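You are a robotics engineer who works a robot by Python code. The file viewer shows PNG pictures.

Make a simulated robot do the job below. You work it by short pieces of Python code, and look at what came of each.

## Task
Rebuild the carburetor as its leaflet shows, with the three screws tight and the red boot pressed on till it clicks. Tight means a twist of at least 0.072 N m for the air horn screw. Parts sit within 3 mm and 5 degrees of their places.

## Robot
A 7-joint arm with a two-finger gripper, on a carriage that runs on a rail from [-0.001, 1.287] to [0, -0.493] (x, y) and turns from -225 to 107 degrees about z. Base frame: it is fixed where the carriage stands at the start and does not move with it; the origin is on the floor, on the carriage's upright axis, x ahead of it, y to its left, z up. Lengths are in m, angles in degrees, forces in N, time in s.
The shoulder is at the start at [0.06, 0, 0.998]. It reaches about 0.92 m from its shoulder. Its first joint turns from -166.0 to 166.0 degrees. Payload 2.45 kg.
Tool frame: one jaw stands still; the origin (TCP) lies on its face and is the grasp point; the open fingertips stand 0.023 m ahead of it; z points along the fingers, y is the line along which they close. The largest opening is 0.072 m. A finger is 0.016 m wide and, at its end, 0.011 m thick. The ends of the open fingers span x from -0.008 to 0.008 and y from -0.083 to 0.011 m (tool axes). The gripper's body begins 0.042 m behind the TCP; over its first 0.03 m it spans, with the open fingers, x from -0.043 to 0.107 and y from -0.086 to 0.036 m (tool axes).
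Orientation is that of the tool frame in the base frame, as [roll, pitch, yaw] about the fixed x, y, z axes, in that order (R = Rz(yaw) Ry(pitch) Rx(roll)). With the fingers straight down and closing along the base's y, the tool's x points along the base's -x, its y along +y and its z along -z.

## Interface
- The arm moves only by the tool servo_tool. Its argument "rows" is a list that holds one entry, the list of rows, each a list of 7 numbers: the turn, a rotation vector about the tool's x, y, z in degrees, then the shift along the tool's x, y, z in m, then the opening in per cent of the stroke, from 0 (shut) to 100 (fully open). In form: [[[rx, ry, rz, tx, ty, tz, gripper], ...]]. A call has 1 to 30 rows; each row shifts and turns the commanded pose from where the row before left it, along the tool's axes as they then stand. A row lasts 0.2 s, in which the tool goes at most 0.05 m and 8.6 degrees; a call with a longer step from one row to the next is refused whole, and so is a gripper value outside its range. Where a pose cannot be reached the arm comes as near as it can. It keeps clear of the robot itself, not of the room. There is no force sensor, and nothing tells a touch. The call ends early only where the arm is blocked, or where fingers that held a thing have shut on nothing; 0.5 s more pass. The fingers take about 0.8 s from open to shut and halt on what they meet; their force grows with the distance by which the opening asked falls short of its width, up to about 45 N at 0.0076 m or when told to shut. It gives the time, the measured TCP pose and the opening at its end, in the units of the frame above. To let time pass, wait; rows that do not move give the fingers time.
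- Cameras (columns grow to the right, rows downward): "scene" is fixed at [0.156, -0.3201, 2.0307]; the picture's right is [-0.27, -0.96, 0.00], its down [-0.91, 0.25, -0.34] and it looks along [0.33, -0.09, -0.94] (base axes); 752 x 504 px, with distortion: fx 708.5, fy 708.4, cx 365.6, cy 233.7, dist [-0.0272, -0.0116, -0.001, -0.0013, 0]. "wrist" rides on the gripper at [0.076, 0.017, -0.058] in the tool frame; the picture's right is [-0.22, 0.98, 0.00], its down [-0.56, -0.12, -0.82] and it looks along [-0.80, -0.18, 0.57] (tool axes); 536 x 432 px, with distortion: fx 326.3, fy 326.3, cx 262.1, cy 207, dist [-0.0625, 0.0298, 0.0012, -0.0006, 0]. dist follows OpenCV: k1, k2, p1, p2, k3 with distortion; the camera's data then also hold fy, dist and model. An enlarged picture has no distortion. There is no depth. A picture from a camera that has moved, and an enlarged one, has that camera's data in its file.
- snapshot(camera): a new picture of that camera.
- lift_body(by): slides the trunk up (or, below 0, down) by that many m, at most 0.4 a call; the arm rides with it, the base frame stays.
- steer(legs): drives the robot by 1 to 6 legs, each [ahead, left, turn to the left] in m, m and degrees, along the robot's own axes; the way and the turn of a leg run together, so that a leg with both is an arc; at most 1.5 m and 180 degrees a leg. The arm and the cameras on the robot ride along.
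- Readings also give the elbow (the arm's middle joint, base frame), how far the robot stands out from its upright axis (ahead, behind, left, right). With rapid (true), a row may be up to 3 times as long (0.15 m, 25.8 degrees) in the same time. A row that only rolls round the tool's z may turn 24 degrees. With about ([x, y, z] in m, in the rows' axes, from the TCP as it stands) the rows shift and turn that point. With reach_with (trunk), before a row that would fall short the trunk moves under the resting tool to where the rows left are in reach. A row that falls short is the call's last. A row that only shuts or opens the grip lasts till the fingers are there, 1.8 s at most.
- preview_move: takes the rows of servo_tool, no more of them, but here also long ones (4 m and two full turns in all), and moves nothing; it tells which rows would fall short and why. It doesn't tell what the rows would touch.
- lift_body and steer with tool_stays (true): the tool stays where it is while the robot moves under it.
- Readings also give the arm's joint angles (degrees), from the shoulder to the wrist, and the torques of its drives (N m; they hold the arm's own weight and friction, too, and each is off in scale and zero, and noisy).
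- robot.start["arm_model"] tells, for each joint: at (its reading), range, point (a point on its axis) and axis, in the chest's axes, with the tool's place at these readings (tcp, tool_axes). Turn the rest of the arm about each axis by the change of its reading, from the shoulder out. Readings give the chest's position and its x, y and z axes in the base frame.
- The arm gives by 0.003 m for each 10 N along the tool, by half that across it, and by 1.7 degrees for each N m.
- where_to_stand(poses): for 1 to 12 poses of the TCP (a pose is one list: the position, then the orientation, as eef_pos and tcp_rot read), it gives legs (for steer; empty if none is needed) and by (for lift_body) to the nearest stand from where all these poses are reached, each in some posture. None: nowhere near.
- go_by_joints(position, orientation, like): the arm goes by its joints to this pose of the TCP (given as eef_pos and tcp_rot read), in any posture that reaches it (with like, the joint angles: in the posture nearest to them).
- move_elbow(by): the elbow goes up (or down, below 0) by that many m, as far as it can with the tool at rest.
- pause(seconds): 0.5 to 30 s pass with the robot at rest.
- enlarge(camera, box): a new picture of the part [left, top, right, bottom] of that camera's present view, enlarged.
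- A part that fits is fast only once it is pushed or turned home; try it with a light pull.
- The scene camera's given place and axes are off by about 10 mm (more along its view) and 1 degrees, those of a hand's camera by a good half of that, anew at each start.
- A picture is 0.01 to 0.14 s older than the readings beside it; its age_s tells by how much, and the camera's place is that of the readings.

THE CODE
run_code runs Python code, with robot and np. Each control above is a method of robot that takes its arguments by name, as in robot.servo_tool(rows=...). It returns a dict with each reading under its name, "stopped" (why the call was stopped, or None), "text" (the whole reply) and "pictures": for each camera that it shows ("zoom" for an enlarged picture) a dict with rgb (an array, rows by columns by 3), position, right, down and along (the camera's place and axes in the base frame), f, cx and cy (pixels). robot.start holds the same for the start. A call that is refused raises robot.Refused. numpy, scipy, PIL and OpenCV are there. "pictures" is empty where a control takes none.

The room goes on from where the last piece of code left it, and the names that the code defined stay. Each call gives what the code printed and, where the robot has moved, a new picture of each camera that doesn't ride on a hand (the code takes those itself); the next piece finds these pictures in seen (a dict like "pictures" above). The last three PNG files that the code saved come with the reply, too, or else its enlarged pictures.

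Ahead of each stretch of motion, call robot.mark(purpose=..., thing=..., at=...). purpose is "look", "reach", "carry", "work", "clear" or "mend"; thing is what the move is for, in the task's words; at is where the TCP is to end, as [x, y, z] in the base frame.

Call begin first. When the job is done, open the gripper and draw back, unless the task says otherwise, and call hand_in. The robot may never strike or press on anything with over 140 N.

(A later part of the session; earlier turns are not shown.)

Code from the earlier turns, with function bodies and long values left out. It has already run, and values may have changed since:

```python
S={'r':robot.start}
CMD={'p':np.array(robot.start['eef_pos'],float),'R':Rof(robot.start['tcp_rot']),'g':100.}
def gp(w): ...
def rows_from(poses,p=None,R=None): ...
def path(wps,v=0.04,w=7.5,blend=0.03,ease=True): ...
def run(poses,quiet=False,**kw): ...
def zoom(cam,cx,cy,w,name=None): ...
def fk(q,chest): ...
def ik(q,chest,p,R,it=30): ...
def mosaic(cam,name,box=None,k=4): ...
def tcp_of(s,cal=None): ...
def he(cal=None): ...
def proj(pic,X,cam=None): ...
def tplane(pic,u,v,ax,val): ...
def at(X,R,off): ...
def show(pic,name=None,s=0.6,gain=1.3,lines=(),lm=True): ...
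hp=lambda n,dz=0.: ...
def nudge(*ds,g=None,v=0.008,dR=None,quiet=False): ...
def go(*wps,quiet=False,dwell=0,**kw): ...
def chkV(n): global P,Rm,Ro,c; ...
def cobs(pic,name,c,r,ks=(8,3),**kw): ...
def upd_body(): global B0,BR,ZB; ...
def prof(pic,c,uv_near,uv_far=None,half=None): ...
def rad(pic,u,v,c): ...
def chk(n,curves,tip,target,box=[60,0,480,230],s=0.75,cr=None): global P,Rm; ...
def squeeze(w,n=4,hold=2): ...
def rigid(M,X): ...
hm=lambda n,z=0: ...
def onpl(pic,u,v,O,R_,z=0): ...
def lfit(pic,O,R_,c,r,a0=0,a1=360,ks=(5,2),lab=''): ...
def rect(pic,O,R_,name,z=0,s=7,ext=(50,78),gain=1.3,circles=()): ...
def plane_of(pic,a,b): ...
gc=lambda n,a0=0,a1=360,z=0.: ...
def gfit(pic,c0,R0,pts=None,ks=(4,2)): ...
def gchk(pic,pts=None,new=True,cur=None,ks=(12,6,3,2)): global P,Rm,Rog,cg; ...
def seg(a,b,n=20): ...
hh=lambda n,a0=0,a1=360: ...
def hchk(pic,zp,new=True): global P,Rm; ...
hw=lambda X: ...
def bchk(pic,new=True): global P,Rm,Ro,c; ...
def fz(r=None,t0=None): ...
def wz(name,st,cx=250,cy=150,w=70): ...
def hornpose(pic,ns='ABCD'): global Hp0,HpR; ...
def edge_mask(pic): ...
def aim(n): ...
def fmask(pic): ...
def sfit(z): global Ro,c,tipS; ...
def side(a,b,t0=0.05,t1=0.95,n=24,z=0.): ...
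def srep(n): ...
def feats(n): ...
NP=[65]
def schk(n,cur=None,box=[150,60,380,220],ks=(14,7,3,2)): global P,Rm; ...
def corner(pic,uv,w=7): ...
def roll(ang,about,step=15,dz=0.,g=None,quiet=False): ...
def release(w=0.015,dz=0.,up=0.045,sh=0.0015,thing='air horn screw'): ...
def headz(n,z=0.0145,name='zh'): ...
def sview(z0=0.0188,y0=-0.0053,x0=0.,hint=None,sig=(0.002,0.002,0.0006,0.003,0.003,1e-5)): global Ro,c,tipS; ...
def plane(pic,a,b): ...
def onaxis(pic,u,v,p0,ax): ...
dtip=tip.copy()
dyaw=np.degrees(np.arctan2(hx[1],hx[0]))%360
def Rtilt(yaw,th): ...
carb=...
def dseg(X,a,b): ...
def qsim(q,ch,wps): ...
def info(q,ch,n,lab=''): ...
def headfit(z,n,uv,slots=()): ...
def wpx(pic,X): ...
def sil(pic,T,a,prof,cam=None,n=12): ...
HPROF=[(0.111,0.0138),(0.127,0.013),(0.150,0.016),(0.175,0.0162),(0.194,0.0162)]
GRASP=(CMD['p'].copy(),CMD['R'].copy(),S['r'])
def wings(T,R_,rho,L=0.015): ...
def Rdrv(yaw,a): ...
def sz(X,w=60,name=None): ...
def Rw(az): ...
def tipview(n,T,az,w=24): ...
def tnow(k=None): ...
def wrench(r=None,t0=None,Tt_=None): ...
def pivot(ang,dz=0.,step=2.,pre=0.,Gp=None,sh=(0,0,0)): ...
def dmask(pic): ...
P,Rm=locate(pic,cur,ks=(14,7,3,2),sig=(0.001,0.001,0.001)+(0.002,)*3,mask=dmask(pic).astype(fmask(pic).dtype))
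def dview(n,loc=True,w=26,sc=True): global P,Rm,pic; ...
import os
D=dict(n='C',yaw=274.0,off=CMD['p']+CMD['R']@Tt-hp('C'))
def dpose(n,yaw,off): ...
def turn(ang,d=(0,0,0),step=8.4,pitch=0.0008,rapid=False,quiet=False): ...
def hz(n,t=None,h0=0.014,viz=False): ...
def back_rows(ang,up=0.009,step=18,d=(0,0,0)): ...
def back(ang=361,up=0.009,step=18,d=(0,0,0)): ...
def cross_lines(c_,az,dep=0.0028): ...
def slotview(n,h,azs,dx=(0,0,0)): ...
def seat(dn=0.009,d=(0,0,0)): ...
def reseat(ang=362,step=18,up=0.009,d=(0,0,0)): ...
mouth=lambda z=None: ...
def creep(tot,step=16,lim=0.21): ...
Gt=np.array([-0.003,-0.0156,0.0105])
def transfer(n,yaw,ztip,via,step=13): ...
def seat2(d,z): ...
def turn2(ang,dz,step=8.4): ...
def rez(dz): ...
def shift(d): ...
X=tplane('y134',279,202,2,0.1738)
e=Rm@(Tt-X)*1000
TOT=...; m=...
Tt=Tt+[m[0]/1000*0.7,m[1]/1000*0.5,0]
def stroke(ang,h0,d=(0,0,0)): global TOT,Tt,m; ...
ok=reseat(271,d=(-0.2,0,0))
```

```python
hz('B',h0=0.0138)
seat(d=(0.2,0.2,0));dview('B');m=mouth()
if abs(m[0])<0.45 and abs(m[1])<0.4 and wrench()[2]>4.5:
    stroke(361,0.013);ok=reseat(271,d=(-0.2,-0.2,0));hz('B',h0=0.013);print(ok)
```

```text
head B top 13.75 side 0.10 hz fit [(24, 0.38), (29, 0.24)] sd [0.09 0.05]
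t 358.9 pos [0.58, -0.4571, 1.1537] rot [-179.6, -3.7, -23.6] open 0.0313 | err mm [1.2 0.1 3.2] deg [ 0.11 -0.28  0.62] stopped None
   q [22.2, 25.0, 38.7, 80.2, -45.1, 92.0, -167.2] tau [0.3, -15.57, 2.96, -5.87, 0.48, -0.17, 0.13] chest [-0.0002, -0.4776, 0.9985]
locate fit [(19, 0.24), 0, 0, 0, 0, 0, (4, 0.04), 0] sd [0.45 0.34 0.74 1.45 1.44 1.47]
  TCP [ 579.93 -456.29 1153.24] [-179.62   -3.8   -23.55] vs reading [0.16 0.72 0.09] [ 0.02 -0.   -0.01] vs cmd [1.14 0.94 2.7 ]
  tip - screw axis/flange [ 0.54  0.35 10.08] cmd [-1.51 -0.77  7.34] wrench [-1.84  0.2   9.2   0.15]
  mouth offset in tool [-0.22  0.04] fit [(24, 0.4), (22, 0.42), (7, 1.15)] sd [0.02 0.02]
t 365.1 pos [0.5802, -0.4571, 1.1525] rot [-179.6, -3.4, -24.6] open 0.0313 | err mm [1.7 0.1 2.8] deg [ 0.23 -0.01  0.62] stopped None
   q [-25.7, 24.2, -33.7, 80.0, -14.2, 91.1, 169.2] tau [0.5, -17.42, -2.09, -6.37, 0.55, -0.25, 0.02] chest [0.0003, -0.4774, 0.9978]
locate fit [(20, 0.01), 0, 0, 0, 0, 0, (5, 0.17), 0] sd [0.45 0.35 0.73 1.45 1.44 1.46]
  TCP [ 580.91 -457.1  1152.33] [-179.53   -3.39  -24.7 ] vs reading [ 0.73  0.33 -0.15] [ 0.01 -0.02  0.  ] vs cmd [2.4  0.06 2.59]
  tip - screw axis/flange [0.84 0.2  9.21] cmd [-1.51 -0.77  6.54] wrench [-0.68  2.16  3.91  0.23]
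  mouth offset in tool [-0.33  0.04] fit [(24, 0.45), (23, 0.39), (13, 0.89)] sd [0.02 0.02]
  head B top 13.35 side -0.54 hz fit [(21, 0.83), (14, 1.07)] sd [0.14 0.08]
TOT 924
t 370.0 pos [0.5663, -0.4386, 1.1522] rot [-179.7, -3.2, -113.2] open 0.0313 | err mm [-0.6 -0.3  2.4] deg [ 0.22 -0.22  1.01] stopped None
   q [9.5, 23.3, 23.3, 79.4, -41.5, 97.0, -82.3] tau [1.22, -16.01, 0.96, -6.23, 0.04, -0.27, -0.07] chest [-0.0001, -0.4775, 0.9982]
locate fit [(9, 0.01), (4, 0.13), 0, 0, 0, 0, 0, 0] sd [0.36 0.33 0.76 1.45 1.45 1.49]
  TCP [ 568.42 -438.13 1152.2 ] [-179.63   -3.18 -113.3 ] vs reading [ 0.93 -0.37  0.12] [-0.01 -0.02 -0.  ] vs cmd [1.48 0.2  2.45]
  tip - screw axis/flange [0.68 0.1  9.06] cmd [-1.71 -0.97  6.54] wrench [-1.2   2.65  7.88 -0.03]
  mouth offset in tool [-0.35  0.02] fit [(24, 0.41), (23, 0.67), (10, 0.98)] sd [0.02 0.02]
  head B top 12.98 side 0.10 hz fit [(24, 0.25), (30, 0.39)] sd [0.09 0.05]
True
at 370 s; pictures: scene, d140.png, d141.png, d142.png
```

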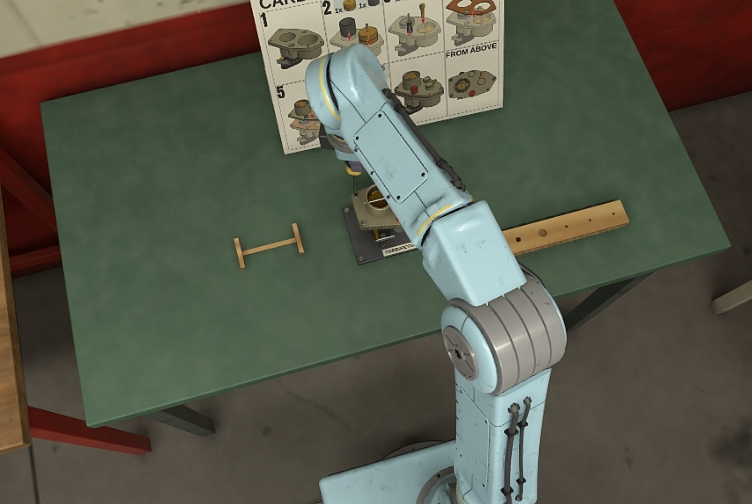

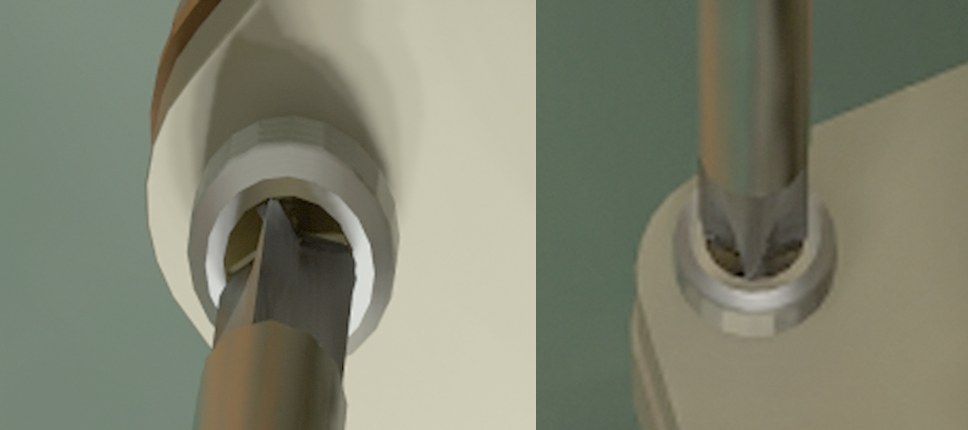

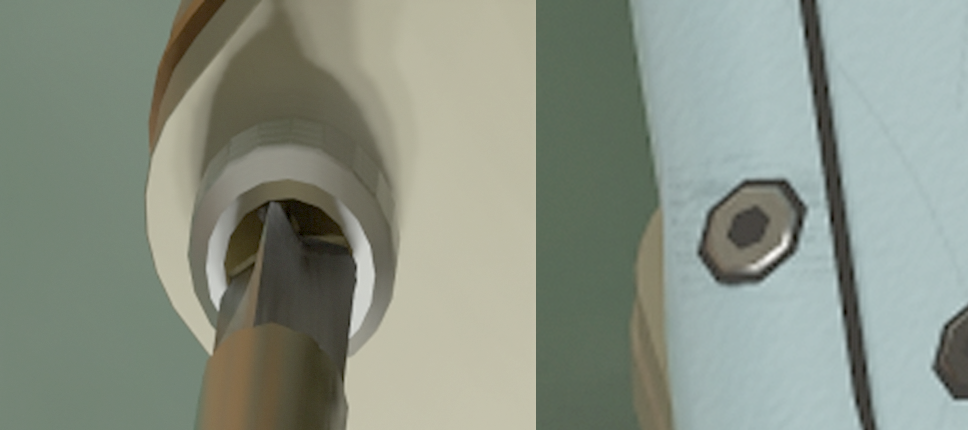

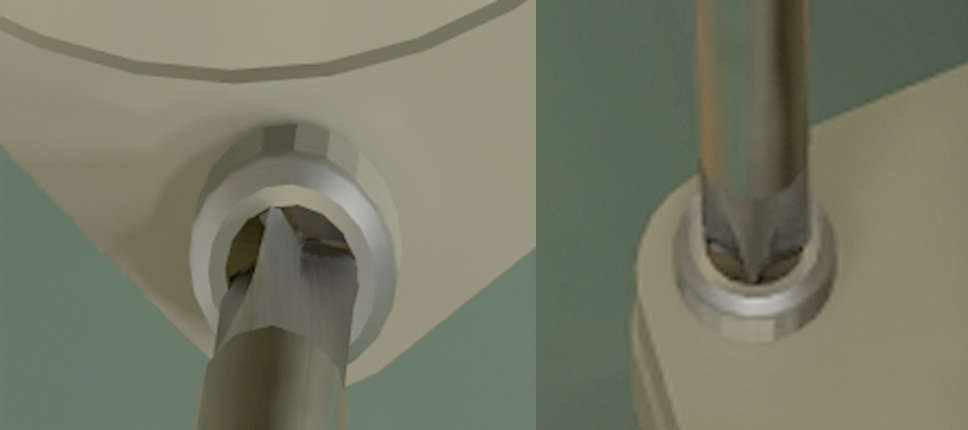

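```python
stroke(272,0.0124,d=(0,0,-0.5));ok=reseat(271);hz('B',h0=0.0124);print(ok)
```

```text
t 374.8 pos [0.5788, -0.4558, 1.1517] rot [-179.8, -3.7, -25.4] open 0.0313 | err mm [0.5 1.6 3.1] deg [-0.08 -0.2   0.81] stopped None
   q [-26.3, 24.2, -34.2, 80.4, -14.1, 90.5, 170.4] tau [1.39, -15.45, -1.76, -6.28, 0.47, -0.13, 0.01] chest [0.0001, -0.4774, 0.9987]
locate fit [(20, 0.01), 0, 0, 0, 0, 0, (7, 0.01), 0] sd [0.44 0.34 0.74 1.45 1.44 1.46]
  TCP [ 580.38 -455.95 1151.83] [-179.81   -3.68  -25.4 ] vs reading [ 1.7   0.33 -0.44] [ 0.01 -0.04 -0.01] vs cmd [2.12 1.42 3.18]
  tip - screw axis/flange [0.7  0.25 8.6 ] cmd [-1.71 -0.97  5.43] wrench [-0.46  2.29  5.81  0.24]
  mouth offset in tool [-0.4   0.01] fit [(24, 0.44), (23, 0.73), (8, 1.25)] sd [0.02 0.02]
  head B top 12.51 side -0.04 hz fit [(10, 0.3), (12, 1.09)] sd [0.16 0.1 ]
TOT 1195
t 379.9 pos [0.5672, -0.4376, 1.1527] rot [-179.6, -3.2, -114.3] open 0.0313 | err mm [0.3 0.7 4. ] deg [ 0.17 -0.31  0.92] stopped None
   q [7.9, 23.1, 20.8, 79.4, -40.3, 96.7, -82.1] tau [0.74, -16.1, 0.95, -6.65, 0.01, -0.13, 0.03] chest [-0.0001, -0.4775, 0.9988]
locate fit [(9, 0.01), (4, 0.05), 0, 0, 0, 0, 0, 0] sd [0.36 0.33 0.76 1.45 1.45 1.49]
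  TCP [ 568.15 -438.4  1152.35] [-179.65   -3.16 -114.37] vs reading [0.56 0.22 0.15] [ 0.   -0.01  0.  ] vs cmd [ 1.26 -0.1   3.68]
  tip - screw axis/flange [ 0.46 -0.15  9.18] cmd [-1.71 -0.97  5.43] wrench [-0.9   2.69  6.88  0.06]
  mouth offset in tool [-0.37  0.04] fit [(24, 0.58), (23, 0.54), (7, 1.59)] sd [0.02 0.02]
  head B top 12.38 side 0.10 hz fit [(24, 0.26), (29, 0.26)] sd [0.08 0.05]
True
at 380 s; pictures: scene, d143.png, d144.png
```

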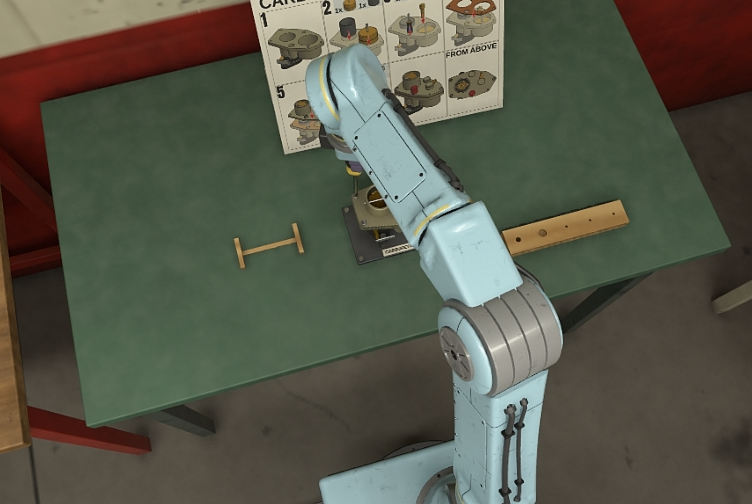

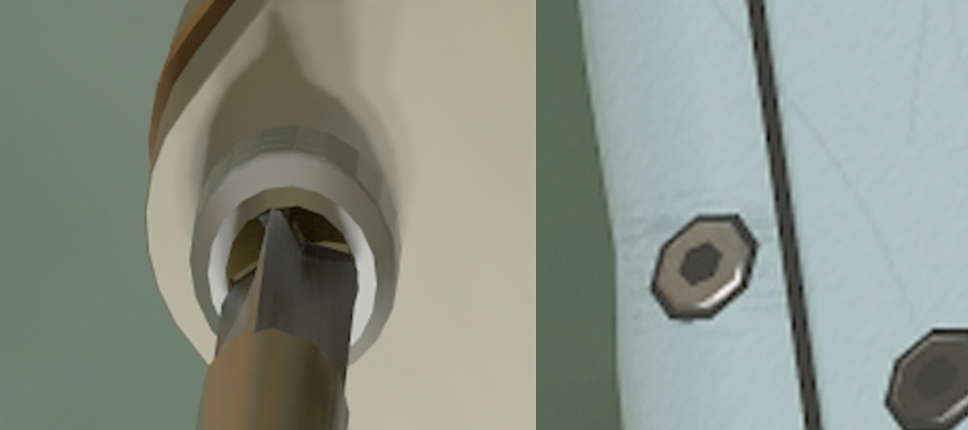

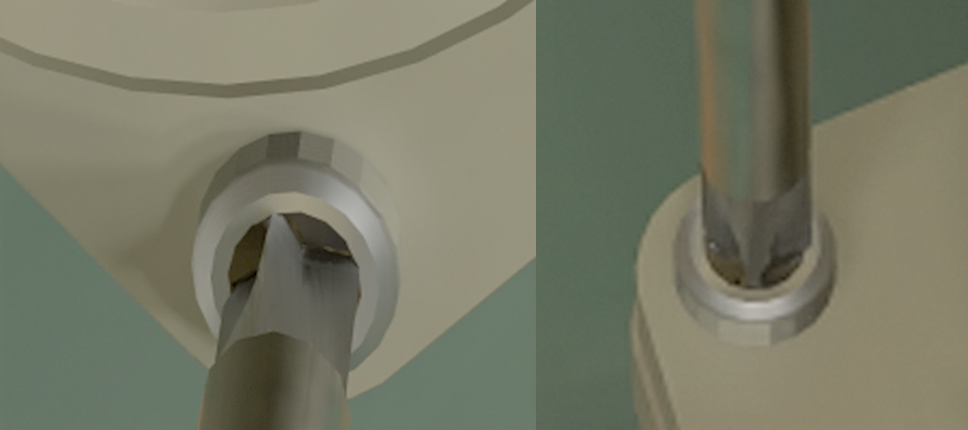

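```python
y0=D['yaw'];r=turn2(185,0.0012)
if r['joint torques'][6]<0.19: creep(75,step=15,lim=0.18)
dview('B');m=mouth();print(y0-D['yaw'])
```

```text
t 385.3 pos [0.5995, -0.4463, 1.1518] rot [-179.6, -3.9, 60.5] open 0.0313 | err mm [1.9 0.7 4.7] deg [ 0.46 -0.02  0.72] stopped None
   q [-11.6, 25.8, -14.1, 74.2, -18.7, 94.8, 87.6] tau [-0.02, -15.84, -0.78, -4.85, 0.4, -0.01, 0.05] chest [-0.0001, -0.4776, 0.9985]
yaw 45 tau [1.61, -14.26, -1.35, -4.87, 0.34, -0.31, 0.03] yawerr 1.1 dz 4.4 open 0.0313 t 386.1
yaw 30 tau [0.52, -15.45, -1.22, -4.92, 0.42, -0.21, 0.11] yawerr 0.7 dz 4.2 open 0.0313 t 387.1
yaw 15 tau [0.94, -15.51, -1.62, -4.97, 0.21, -0.19, 0.26] yawerr 1.4 dz 4.2 open 0.0313 t 388.0
locate fit [(4, 0.23), 0, (9, 0.22), 0, 0, (17, 0.05), (1, 0.31), (9, 0.45)] sd [0.26 0.28 0.3  1.42 1.43 1.34]
  TCP [ 591.87 -456.01 1151.07] [-179.45   -3.78   16.1 ] vs reading [ 1.62 -0.46 -0.54] [-0.   -0.03 -0.01] vs cmd [2.22 0.25 4.12]
  tip - screw axis/flange [0.71 0.39 7.93] cmd [-1.71 -0.97  3.72] wrench [-0.19  2.62  8.26  0.49]
  mouth offset in tool [-0.25 -0.07] fit [(24, 0.58), (22, 0.7), (10, 1.0)] sd [0.02 0.02]
230.0
at 388 s; pictures: scene, d145.png
```

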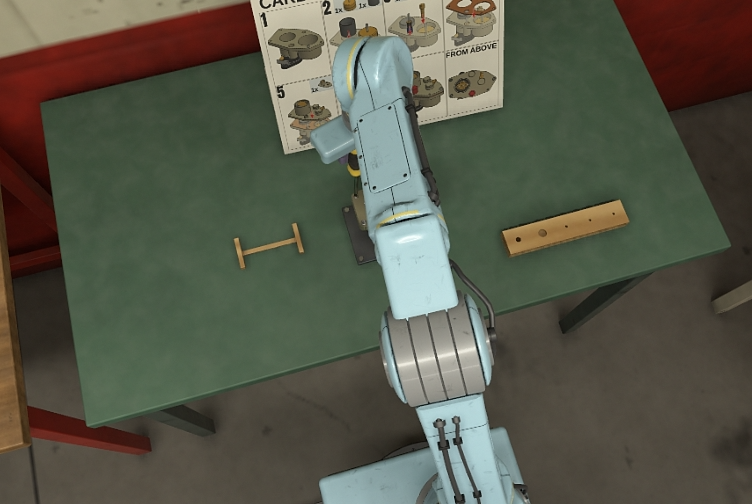

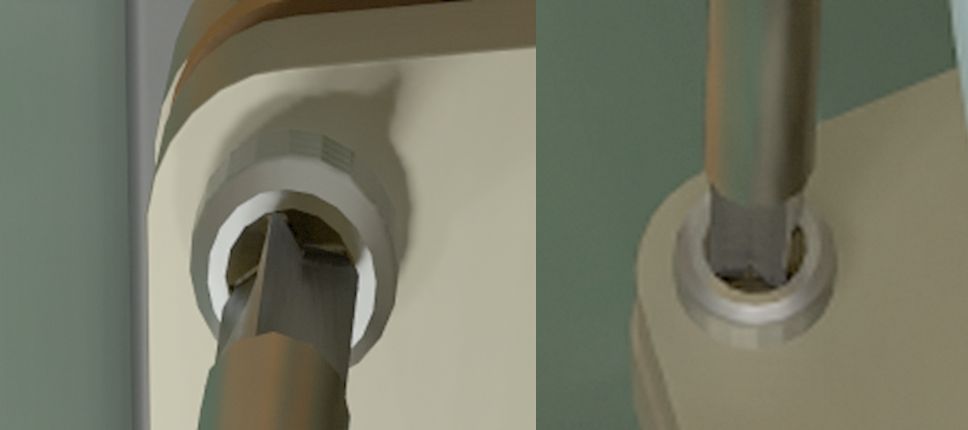

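```python
creep(6,step=6);dview('B');m=mouth();hz('B',h0=0.012);Tt=Tt+[m[0]/1000,m[1]/1000,0];aT=(Tt-Gt)/np.linalg.norm(Tt-Gt);print(Tt,np.degrees(np.arcsin(aT[0])))
print(GRASP[0],GRASP[2]['eef_pos'])
```

```text
yaw 9 tau [0.96, -15.05, -1.73, -5.38, 0.21, 0.03, 0.29] yawerr 1.3 dz 4.2 open 0.0313 t 388.6
locate fit [(2, 0.04), 0, 0, 0, 0, (16, 0.01), (4, 0.51), 0] sd [0.52 0.31 0.69 1.4  1.44 1.44]
  TCP [ 589.32 -456.26 1151.06] [-179.63   -3.95   10.09] vs reading [ 0.71 -0.42 -0.21] [-0.02 -0.02 -0.01] vs cmd [1.2  0.68 4.12]
  tip - screw axis/flange [0.42 0.34 7.86] cmd [-1.71 -0.97  3.71] wrench [0.3  2.63 7.59 0.53]
  mouth offset in tool [-0.25 -0.06] fit [(24, 0.41), (22, 0.76), (9, 0.64)] sd [0.02 0.02]
  head B top 11.93 side 0.09 hz fit [(24, 0.25), (30, 0.25)] sd [0.08 0.04]
[-0.014  -0.0151  0.172 ] -3.910374460236085
[ 0.6093 -0.7759  0.8836] [0.611, -0.7736, 0.883]
at 389 s; pictures: scene, d146.png
```

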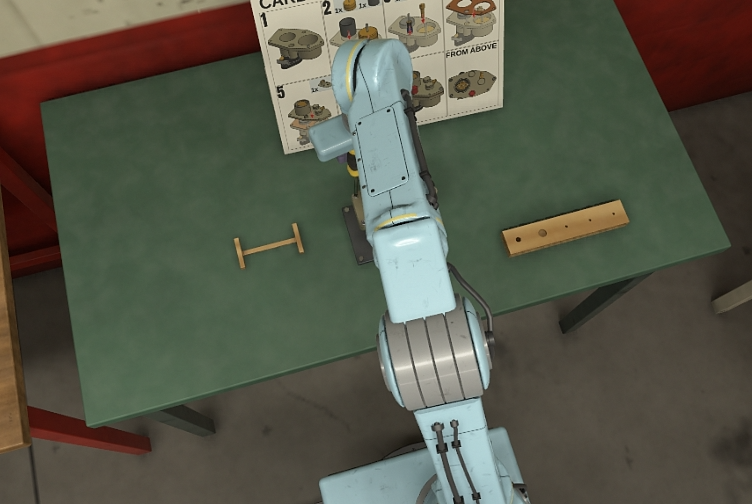

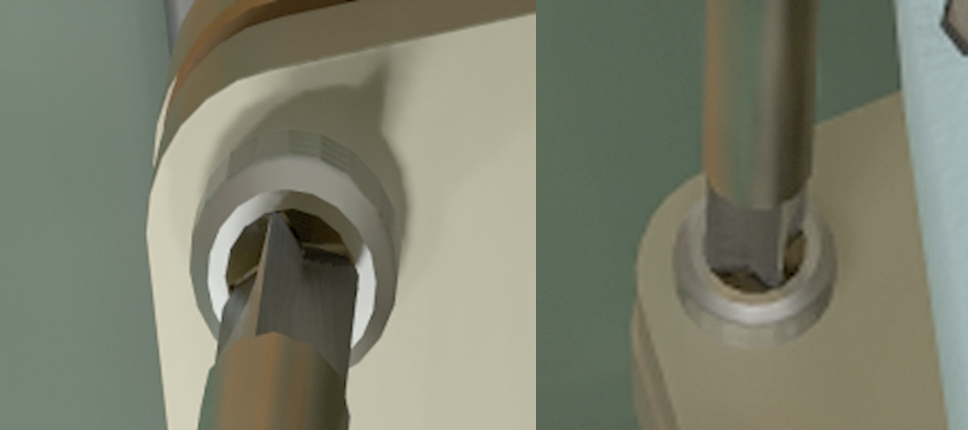

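```python
BI=np.array([0.0022,0.0015,0.0012])   # measured minus commanded, hanging free
Rg2=Rtilt(dyaw-0.7,35)
tipT=np.array([dtip[0],dtip[1],0.8622])
hvp=at(tipT+[0,0,0.010]-BI,Rg2,Tt);print(hvp)
lift=[dpose('B',D['yaw']+1.5,D['off']+[0,0,0.002]),dpose('B',D['yaw']+2,D['off']+[0,0,0.011])]
sv=dict(CMD);CMD['p'],CMD['R']=lift[-1][0],lift[-1][1]
wps=[([0.598,-0.452,1.21],Rdrv(45,aT),None),([0.615,-0.63,1.195],Rtilt(160,89),None),([0.605,-0.765,1.09],Rtilt(236,58),None),(hvp+[0,0,0.025],Rtilt(dyaw-1,36),None),(hvp,Rg2,None)]
ps=lift+path(wps,w=8.4,blend=0.02);CMD.update(sv)
q=np.array(S['r']['joint angles']);ch=np.array(S['r']['chest position'])
for i,(p_,R_,g_) in enumerate(ps):
    q,e=ik(q,ch,p_,R_);p0,_,pts,axs=fk(q,ch)
    if i%2==0 or i==len(ps)-1: print(i,np.round(q),'fore %.3f drv %.3f'%(dseg(carb,pts[4],pts[5]),dseg(carb,p_+R_@Gt,p_+R_@Tt)),np.round(p_+R_@Tt,3),np.round(pts[5],3))
print(len(ps),robot.preview_move(rows=[rows_from(ps[::2]+[ps[-1]])])['text'])
```

```text
[ 0.6007 -0.8122  0.9812]
0 [-20.  24. -27.  79. -14.  90. 136.] fore 0.319 drv 0.008 [ 0.582 -0.442  0.976] [ 0.575 -0.46   1.33 ]
2 [-19.  24. -26.  76. -16.  93. 130.] fore 0.334 drv 0.015 [ 0.583 -0.442  0.992] [ 0.577 -0.46   1.345]
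4 [-15.  25. -22.  70. -20. 101. 112.] fore 0.359 drv 0.017 [ 0.584 -0.442  1.017] [ 0.584 -0.461  1.371]
6 [-11.  26. -18.  65. -23. 107.  93.] fore 0.376 drv 0.024 [ 0.585 -0.452  1.034] [ 0.59  -0.469  1.388]
8 [ -7.  26. -15.  63. -25. 109.  74.] fore 0.376 drv 0.024 [ 0.587 -0.48   1.035] [ 0.595 -0.493  1.389]
10 [ -2.  27. -11.  62. -27. 110.  55.] fore 0.374 drv 0.033 [ 0.589 -0.511  1.033] [ 0.6   -0.518  1.387]
12 [  2.  28.  -8.  60. -30. 112.  36.] fore 0.373 drv 0.045 [ 0.594 -0.542  1.03 ] [ 0.605 -0.543  1.384]
14 [  7.  30.  -5.  58. -33. 114.  17.] fore 0.373 drv 0.056 [ 0.6   -0.573  1.028] [ 0.609 -0.567  1.382]
16 [ 11.  31.  -2.  56. -36. 115.  -2.] fore 0.373 drv 0.068 [ 0.607 -0.602  1.026] [ 0.613 -0.591  1.38 ]
18 [ 14.  33.   1.  54. -39. 116. -21.] fore 0.374 drv 0.089 [ 0.615 -0.63   1.024] [ 0.616 -0.615  1.378]
20 [ 17.  35.   3.  51. -43. 119. -40.] fore 0.369 drv 0.108 [ 0.615 -0.659  1.015] [ 0.623 -0.638  1.369]
22 [ 18.  39.   3.  48. -52. 125. -60.] fore 0.352 drv 0.130 [ 0.6   -0.693  0.997] [ 0.64  -0.653  1.346]
24 [ 19.  42.   3.  48. -60. 126. -77.] fore 0.334 drv 0.163 [ 0.587 -0.732  0.978] [ 0.653 -0.665  1.32 ]
26 [ 19.  43.   3.  50. -64. 122. -91.] fore 0.319 drv 0.195 [ 0.579 -0.773  0.961] [ 0.66  -0.673  1.291]
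28 [  21.   44.    4.   54.  -68.  115. -101.] fore 0.300 drv 0.222 [ 0.574 -0.815  0.946] [ 0.661 -0.681  1.262]
30 [  21.   44.    4.   62.  -72.  102. -101.] fore 0.264 drv 0.237 [ 0.571 -0.867  0.924] [ 0.658 -0.68   1.212]
32 [ 19.  46.   1.  73. -81.  88. -91.] fore 0.194 drv 0.256 [ 0.572 -0.931  0.895] [ 0.65  -0.674  1.126]
34 [ 19.  49.   1.  76. -85.  85. -85.] fore 0.162 drv 0.259 [ 0.573 -0.943  0.871] [ 0.648 -0.671  1.085]
35 every row is in reach
at 389 s; pictures: scene
```

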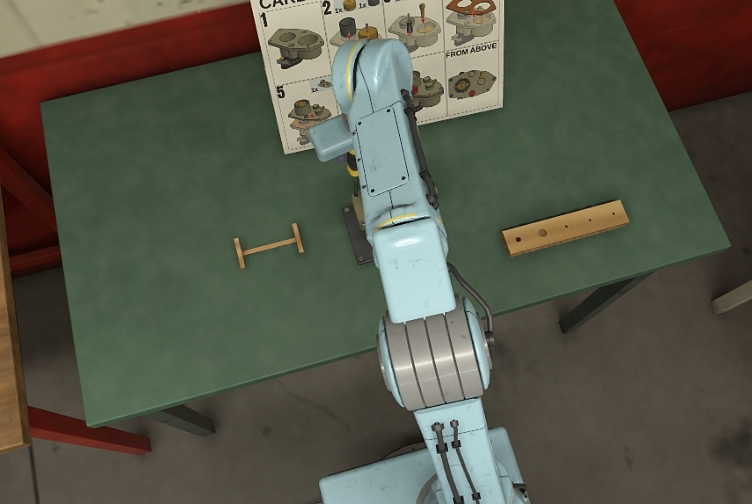

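```python
sv=dict(CMD);CMD['p'],CMD['R']=lift[-1][0],lift[-1][1]
wps=[([0.603,-0.452,1.208],Rdrv(45,aT),None),([0.608,-0.63,1.178],Rtilt(160,89),None),([0.595,-0.765,1.07],Rtilt(236,58),None),(hvp+[0,0,0.025],Rtilt(dyaw-1,36),None),(hvp,Rg2,None)]
ps=lift+path(wps,w=8.4,blend=0.02);CMD.update(sv)
print(min(dseg(carb,p_+R_@Gt,p_+R_@Tt) for p_,R_,_ in ps[3:]),min((p_+R_@Tt)[2] for p_,R_,_ in ps))
robot.mark(purpose='carry',thing='screwdriver',at=list(GRASP[2]['eef_pos']))
run(ps)
NP[0]+=1;pic='M%d'%NP[0];mosaic('wrist',pic);P,Rm=tcp_of(pic);print('tip',P+Rm@Tt)
show(pic,s=0.5,lm=True,lines=[proj(pic,c_,he()) for c_ in sil(pic,Tt,aT,HPROF,cam=he(),n=30)])
mosaic('scene','MS4',[330,70,650,280]);show('MS4',s=1,lm=False,lines=[proj('MS4',c_) for c_ in sil('MS4',P+Rm@Tt,Rm@aT,[(0,0.0025),(0.1,0.0025)])])
```

```text
0.01667584980051455 0.871
t 395.0 pos [0.6019, -0.7633, 1.067] rot [-180.0, -31.6, -124.5] open 0.0313 | err mm [ 6.2  0.8 -2.1] deg [0.16 0.29 0.72] stopped None
   q [21.5, 43.4, 5.8, 61.4, -67.0, 104.5, -100.2] tau [0.81, -27.3, 0.6, -8.54, -0.48, -0.28, 0.17] chest [0.0004, -0.4776, 0.9984]
t 396.3 pos [0.6053, -0.8111, 0.981] rot [-179.9, -54.9, -107.8] open 0.0313 | err mm [ 4.6  1.1 -0.2] deg [ 0.08 -0.09  0.7 ] stopped None
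   q [17.1, 48.9, -0.8, 75.5, -83.7, 83.6, -85.1] tau [1.14, -27.92, -0.48, -7.86, -0.67, -0.2, 0.19] chest [0.0002, -0.4774, 0.9984]
tip [ 0.5795 -0.9428  0.8705]
at 396 s; pictures: scene, M147s.png, MS4s.png
```

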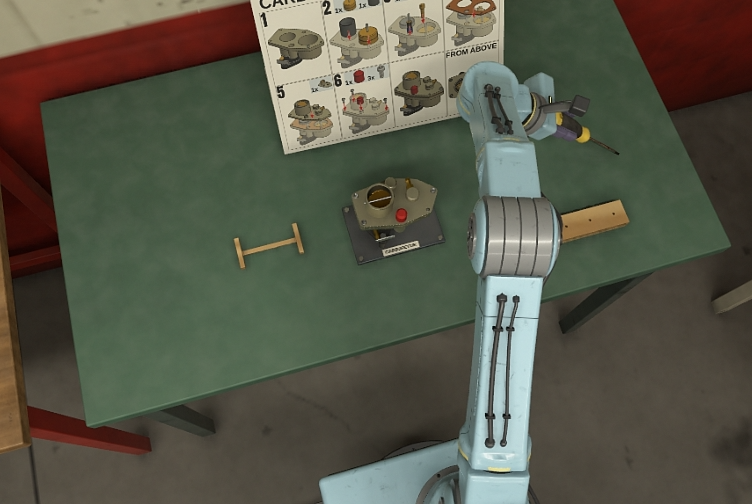

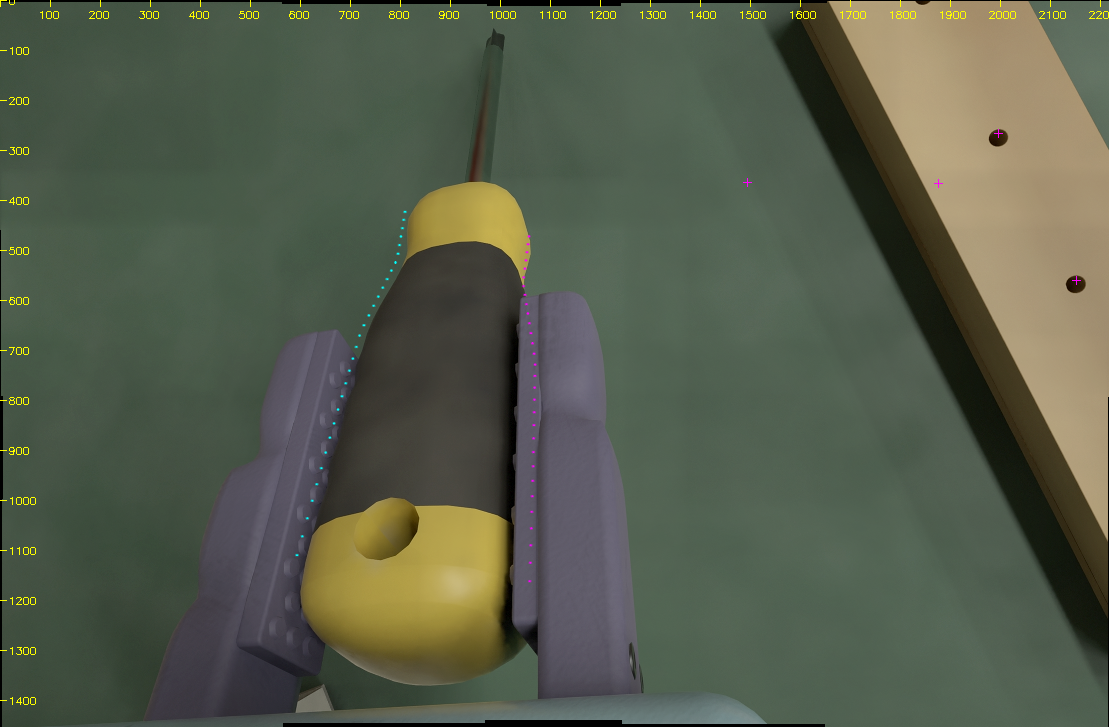

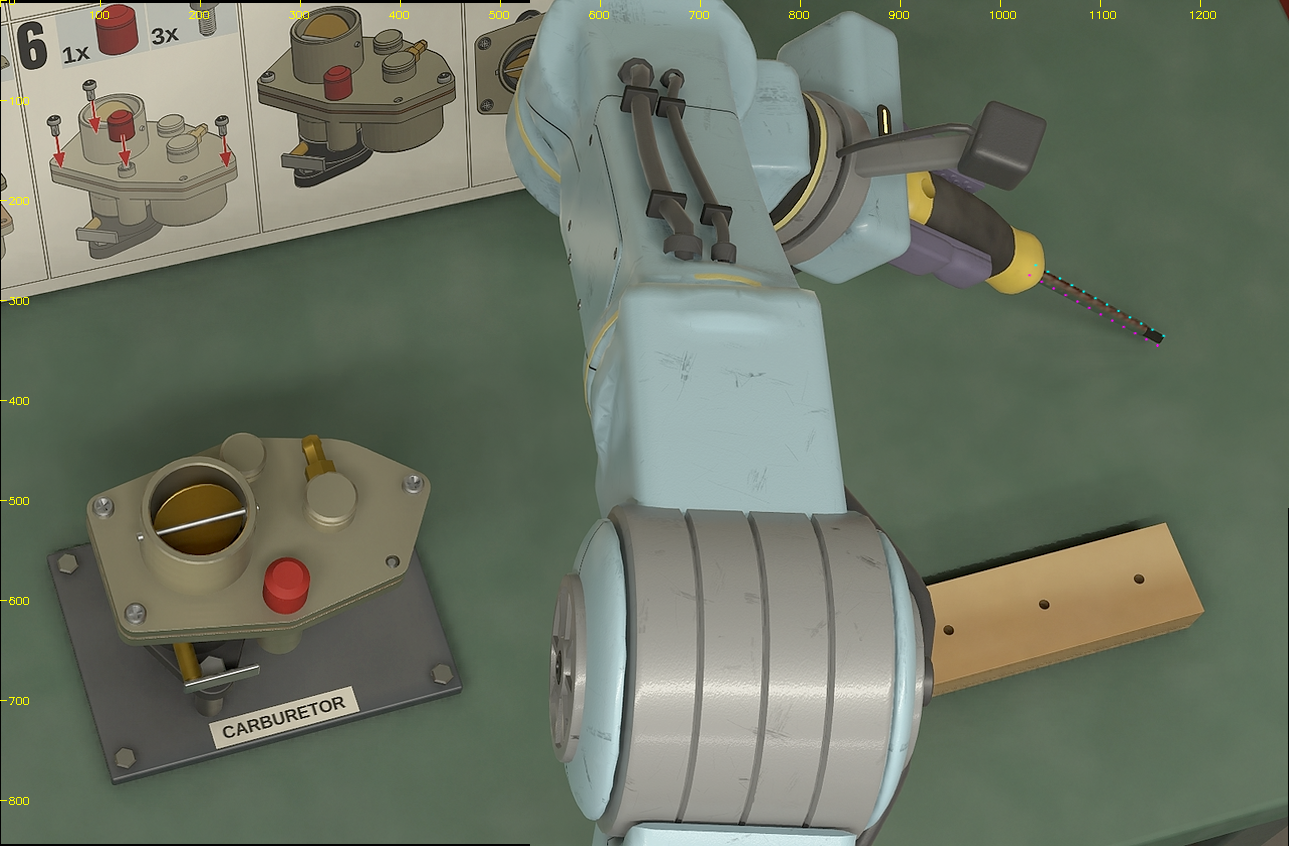

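```python
tau0=np.array(S['r']['joint torques'])
Lg=np.linalg.norm(Tt-Gt);R_=CMD['R'];tipc=CMD['p']+R_@Tt+[-0.003,0.001,-0.0085];a0=np.degrees(np.arcsin(-(R_@aT)[2]));h_=(R_@aT)*[1,1,0];h_/=np.linalg.norm(h_)
def arcp(a): a=np.radians(a);return tipc-h_*Lg*np.cos(a)+[0,0,Lg*np.sin(a)]-R_@Gt
g1=gp(0.0295);p=CMD['p']
run([((p+arcp(a0))/2,R_,CMD['g']),(arcp(a0),R_,g1),(arcp(a0-0.4),R_,g1),(arcp(a0-1.5),R_,g1)]+[(arcp(a),R_,g1) for a in np.linspace(a0-3.5,27,4)])
def lay_view():
    global pic,P,Rm
    NP[0]+=1;pic='M%d'%NP[0];mosaic('wrist',pic,[100,0,400,330]);P,Rm=tcp_of(pic)
    Gw=P+Rm@Gt;sl=np.arcsin((Gw[2]-0.8628)/Lg);a=h_*np.cos(sl)-[0,0,np.sin(sl)];T=Gw+a*Lg
    print('G',Gw,'slope',np.degrees(sl),'wrench',wrench(Tt_=(T-P)@Rm))
    show(pic,s=0.6,lm=False,lines=[proj(pic,c_) for c_ in sil(pic,T,a,HPROF,n=30)]+[proj(pic,[T-a*0.191+np.cross(np.cross(a,[0,0,1]),a)/np.cos(sl)*0.0146])])
    z='s%d'%NP[0];zoom('scene',568,148,125,z);show(z,s=1.2,lm=False,lines=[proj(z,c_) for c_ in sil(z,T,a,[(0,0.0025),(0.1,0.0025)])]);os.remove(z+'.png')
lay_view()
```

```text
t 398.4 pos [0.6097, -0.7923, 0.9451] rot [-180.0, -55.3, -107.6] open 0.0318 | err mm [6.2 1.6 0.6] deg [-0.29  0.09  0.81] stopped None
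   q [16.1, 51.5, 0.8, 77.3, -85.6, 83.6, -79.7] tau [1.58, -27.26, -0.11, -6.86, -0.18, -0.07, 0.05] chest [0.0002, -0.4775, 0.9982]
G [ 0.6229 -0.8038  0.9361] slope 26.931707839405096 wrench [ 1.45 -0.47  1.46 -0.27]
at 398 s; pictures: scene, M148s.png, s148s.png
```

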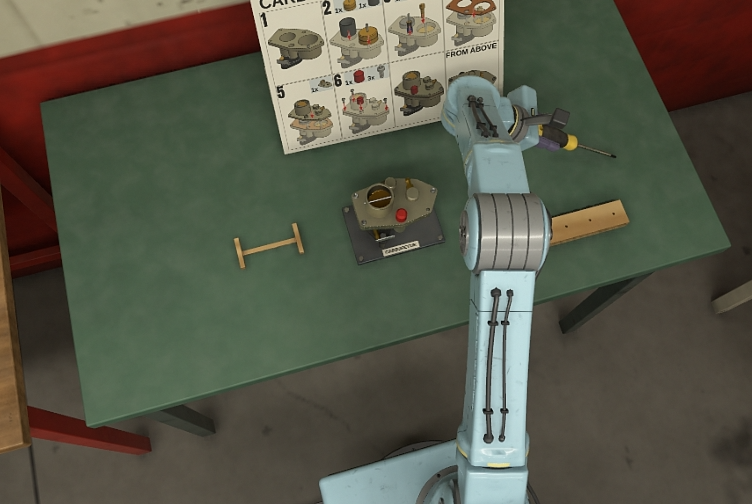

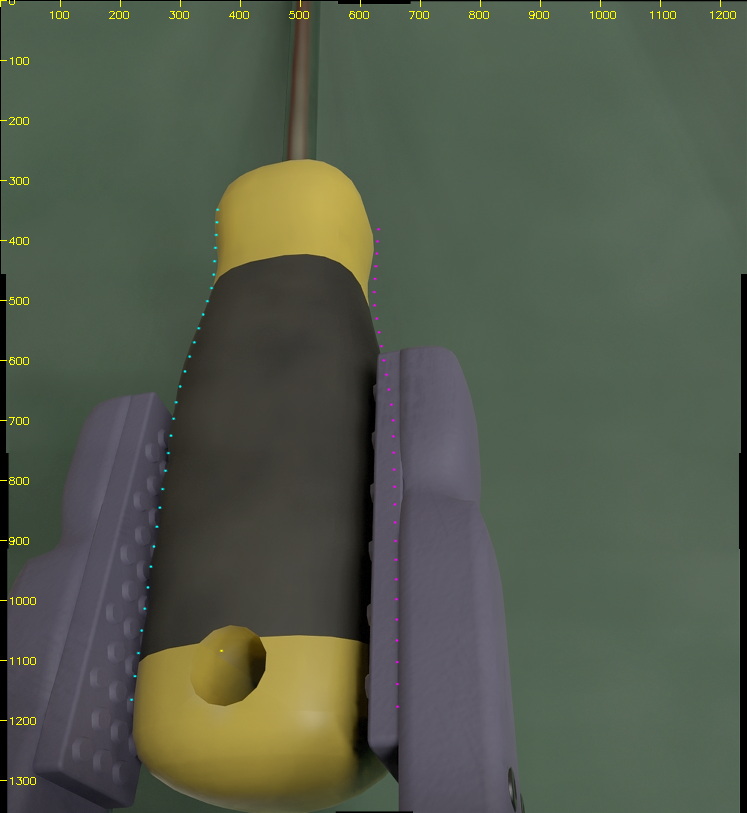

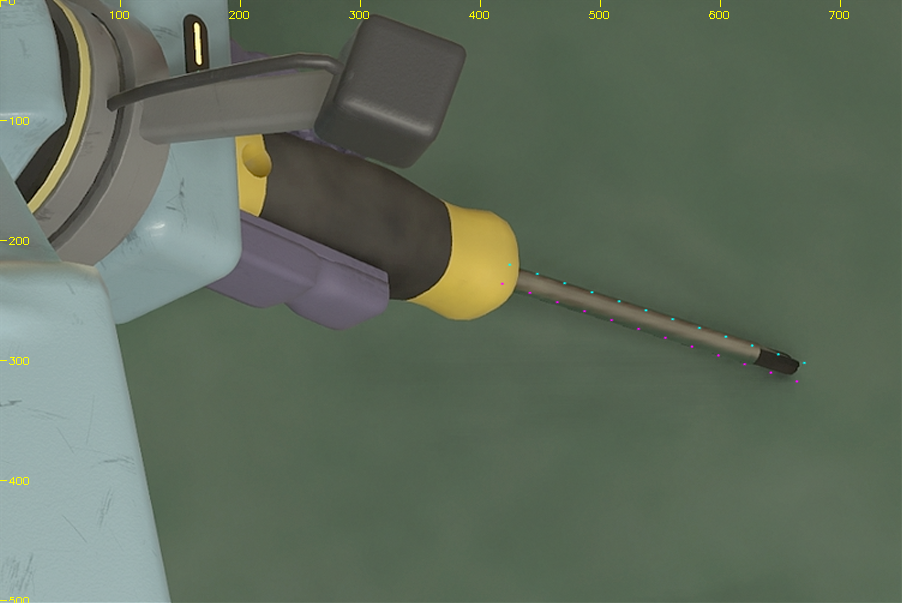

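```python
q,e=ik(S['r']['joint angles'],np.array(S['r']['chest position']),arcp(4.5),R_);p0,_,pts,axs=fk(q,np.array(S['r']['chest position']));print('fore',dseg(carb,pts[4],pts[5]))
run([(arcp(a),R_,g1) for a in (25.5,22.5,19,15.5,12.5,10,8.5,8)])
lay_view()
```

```text
fore 0.08845216822494935
t 400.4 pos [0.6161, -0.7758, 0.8938] rot [-180.0, -55.3, -107.7] open 0.0318 | err mm [7.5 2.8 0.3] deg [-0.29  0.09  0.71] stopped None
   q [14.4, 56.0, 0.7, 77.6, -85.7, 82.1, -74.0] tau [1.18, -26.84, -0.49, -6.16, -0.33, -0.08, 0.21] chest [0.0003, -0.4774, 0.9982]
G [ 0.6282 -0.787   0.8848] slope 7.799325969700384 wrench [ 1.6  -0.11  1.23 -0.27]
at 400 s; pictures: scene, M149s.png, s149s.png
```

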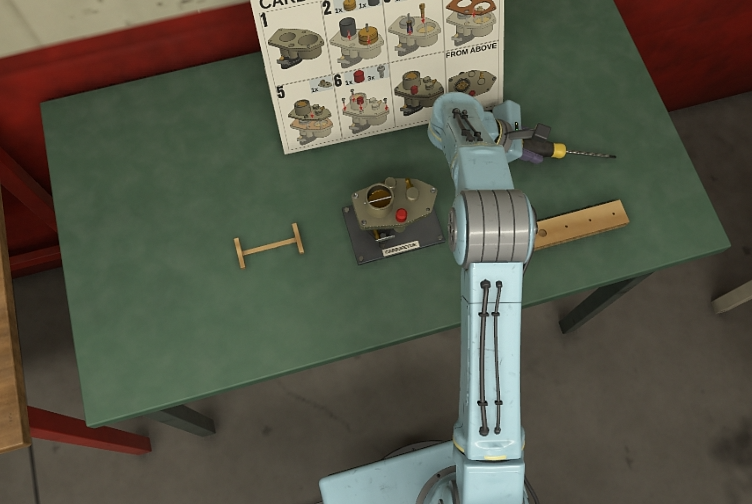

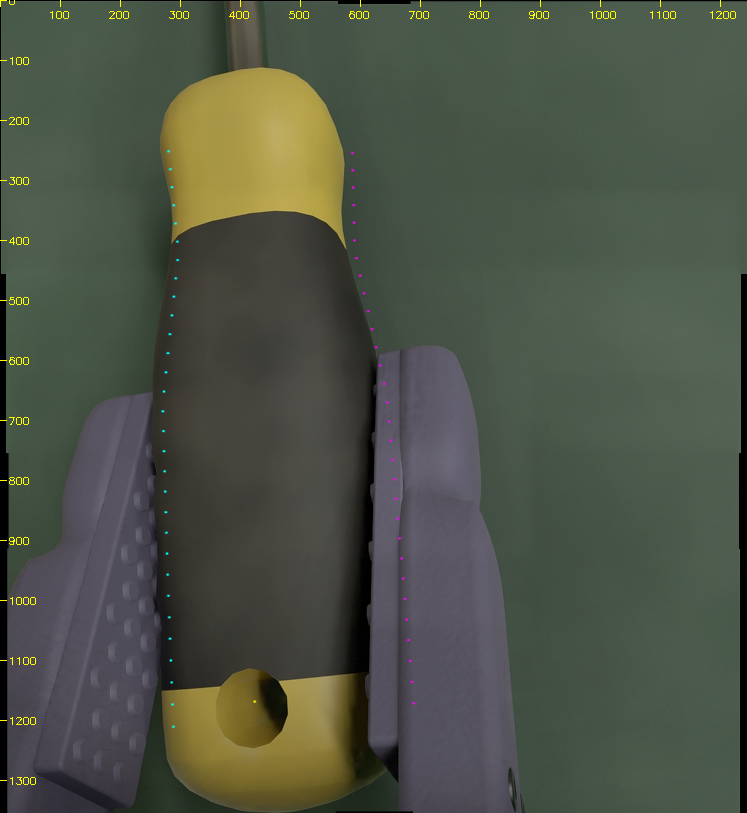

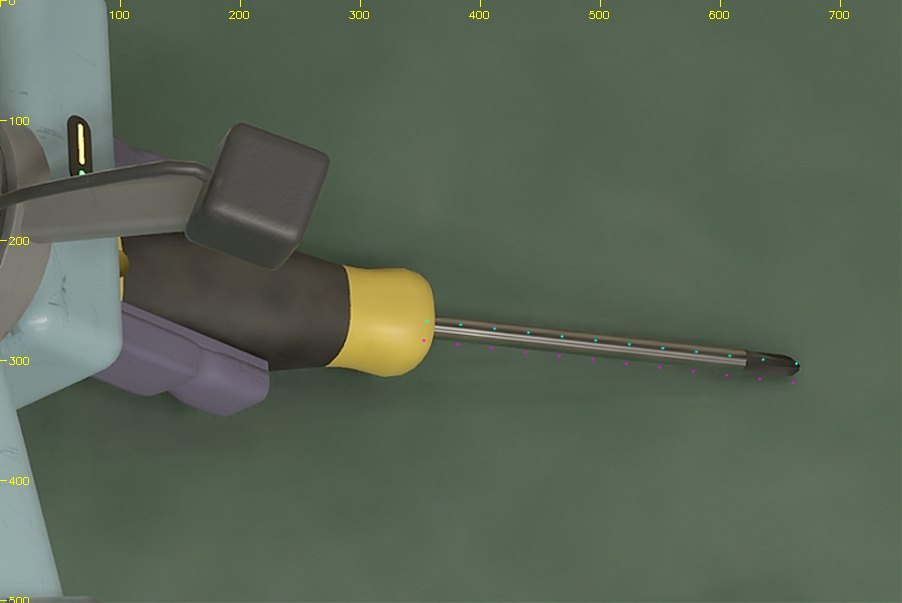

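```python
nudge([0,0,-10.5],v=0.004)
print(wrench(Tt_=Gt))
NP[0]+=1;pic='M%d'%NP[0];mosaic('wrist',pic);show(pic,s=0.5,lm=False)
z='s%d'%NP[0];zoom('scene',563,153,125,z)
```

```text
t 401.5 pos [0.6154, -0.7781, 0.8841] rot [-179.7, -55.4, -107.8] open 0.0318 | err mm [6.8 0.5 1.1] deg [-0.43 -0.04  0.86] stopped None
   q [14.5, 57.0, 0.6, 77.6, -85.8, 81.2, -72.8] tau [1.18, -25.14, -0.37, -5.77, 0.05, -0.07, 0.15] chest [0.0, -0.4774, 0.9983]
[ 2.03 -0.49  4.38 -0.  ]
at 402 s; pictures: scene, M150s.png, s150.png
```

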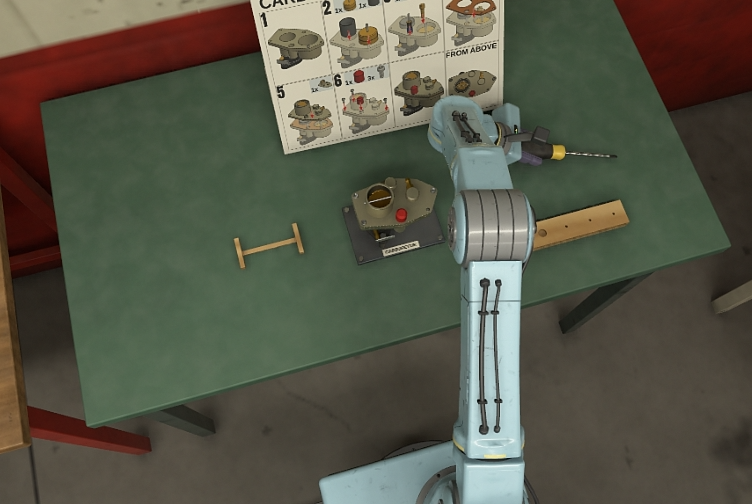

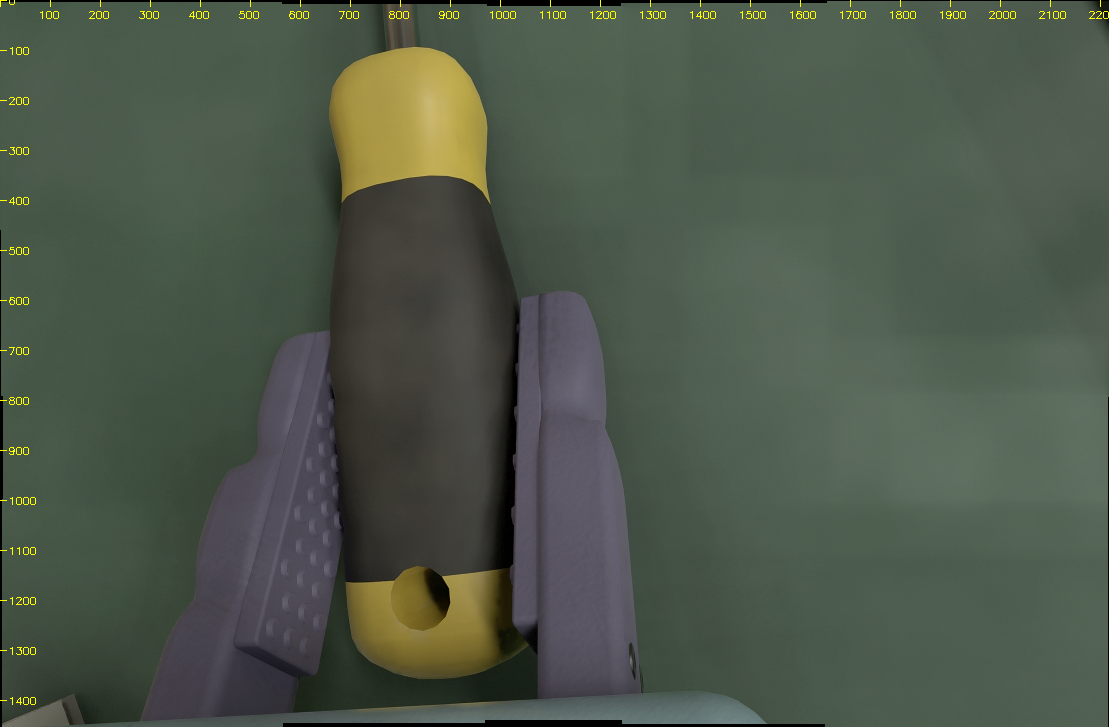

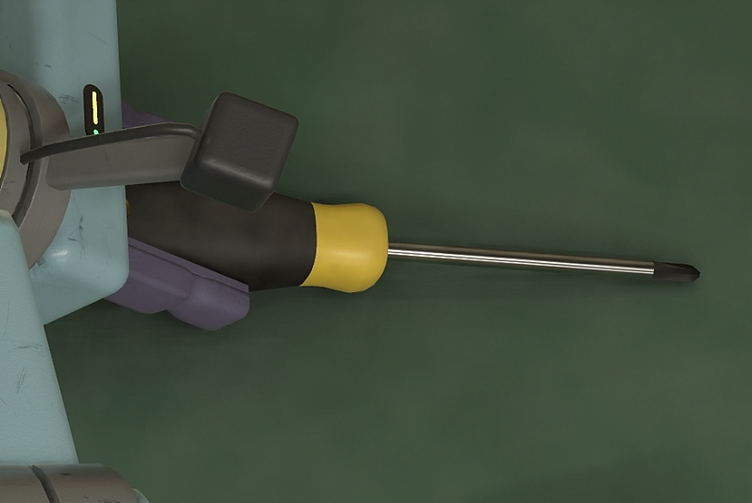

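```python
robot.mark(purpose='clear',thing='screwdriver',at=[0.56,-0.73,1.10])
p=CMD['p'].copy();s=R_@[0,0.003,0]
run([(p-[0,0,0.0004],R_,gp(0.0335)),(p-[0,0,0.0004],R_,gp(0.0335)),(p+s*0.3,R_,gp(0.038)),(p+s*0.7+[0,0,0.0005],R_,gp(0.042)),(p+s+[0,0,0.002],R_,gp(0.046)),(p+s*1.3+[0,0,0.006],R_,gp(0.046))])
NP[0]+=1;pic='M%d'%NP[0];mosaic('wrist',pic);show(pic,s=0.5,lm=False)
z='s%d'%NP[0];zoom('scene',563,153,125,z)
```

```text
t 403.3 pos [0.612, -0.7749, 0.8883] rot [-179.7, -55.0, -107.9] open 0.0456 | err mm [ 7.1  2.5 -0.7] deg [-0.05 -0.16  0.76] stopped None
   q [14.6, 55.9, 0.8, 78.9, -85.6, 80.9, -72.6] tau [0.73, -28.14, -0.37, -6.61, -0.31, 0.23, 0.15] chest [0.0002, -0.4775, 0.9982]
at 403 s; pictures: scene, M151s.png, s151.png
```

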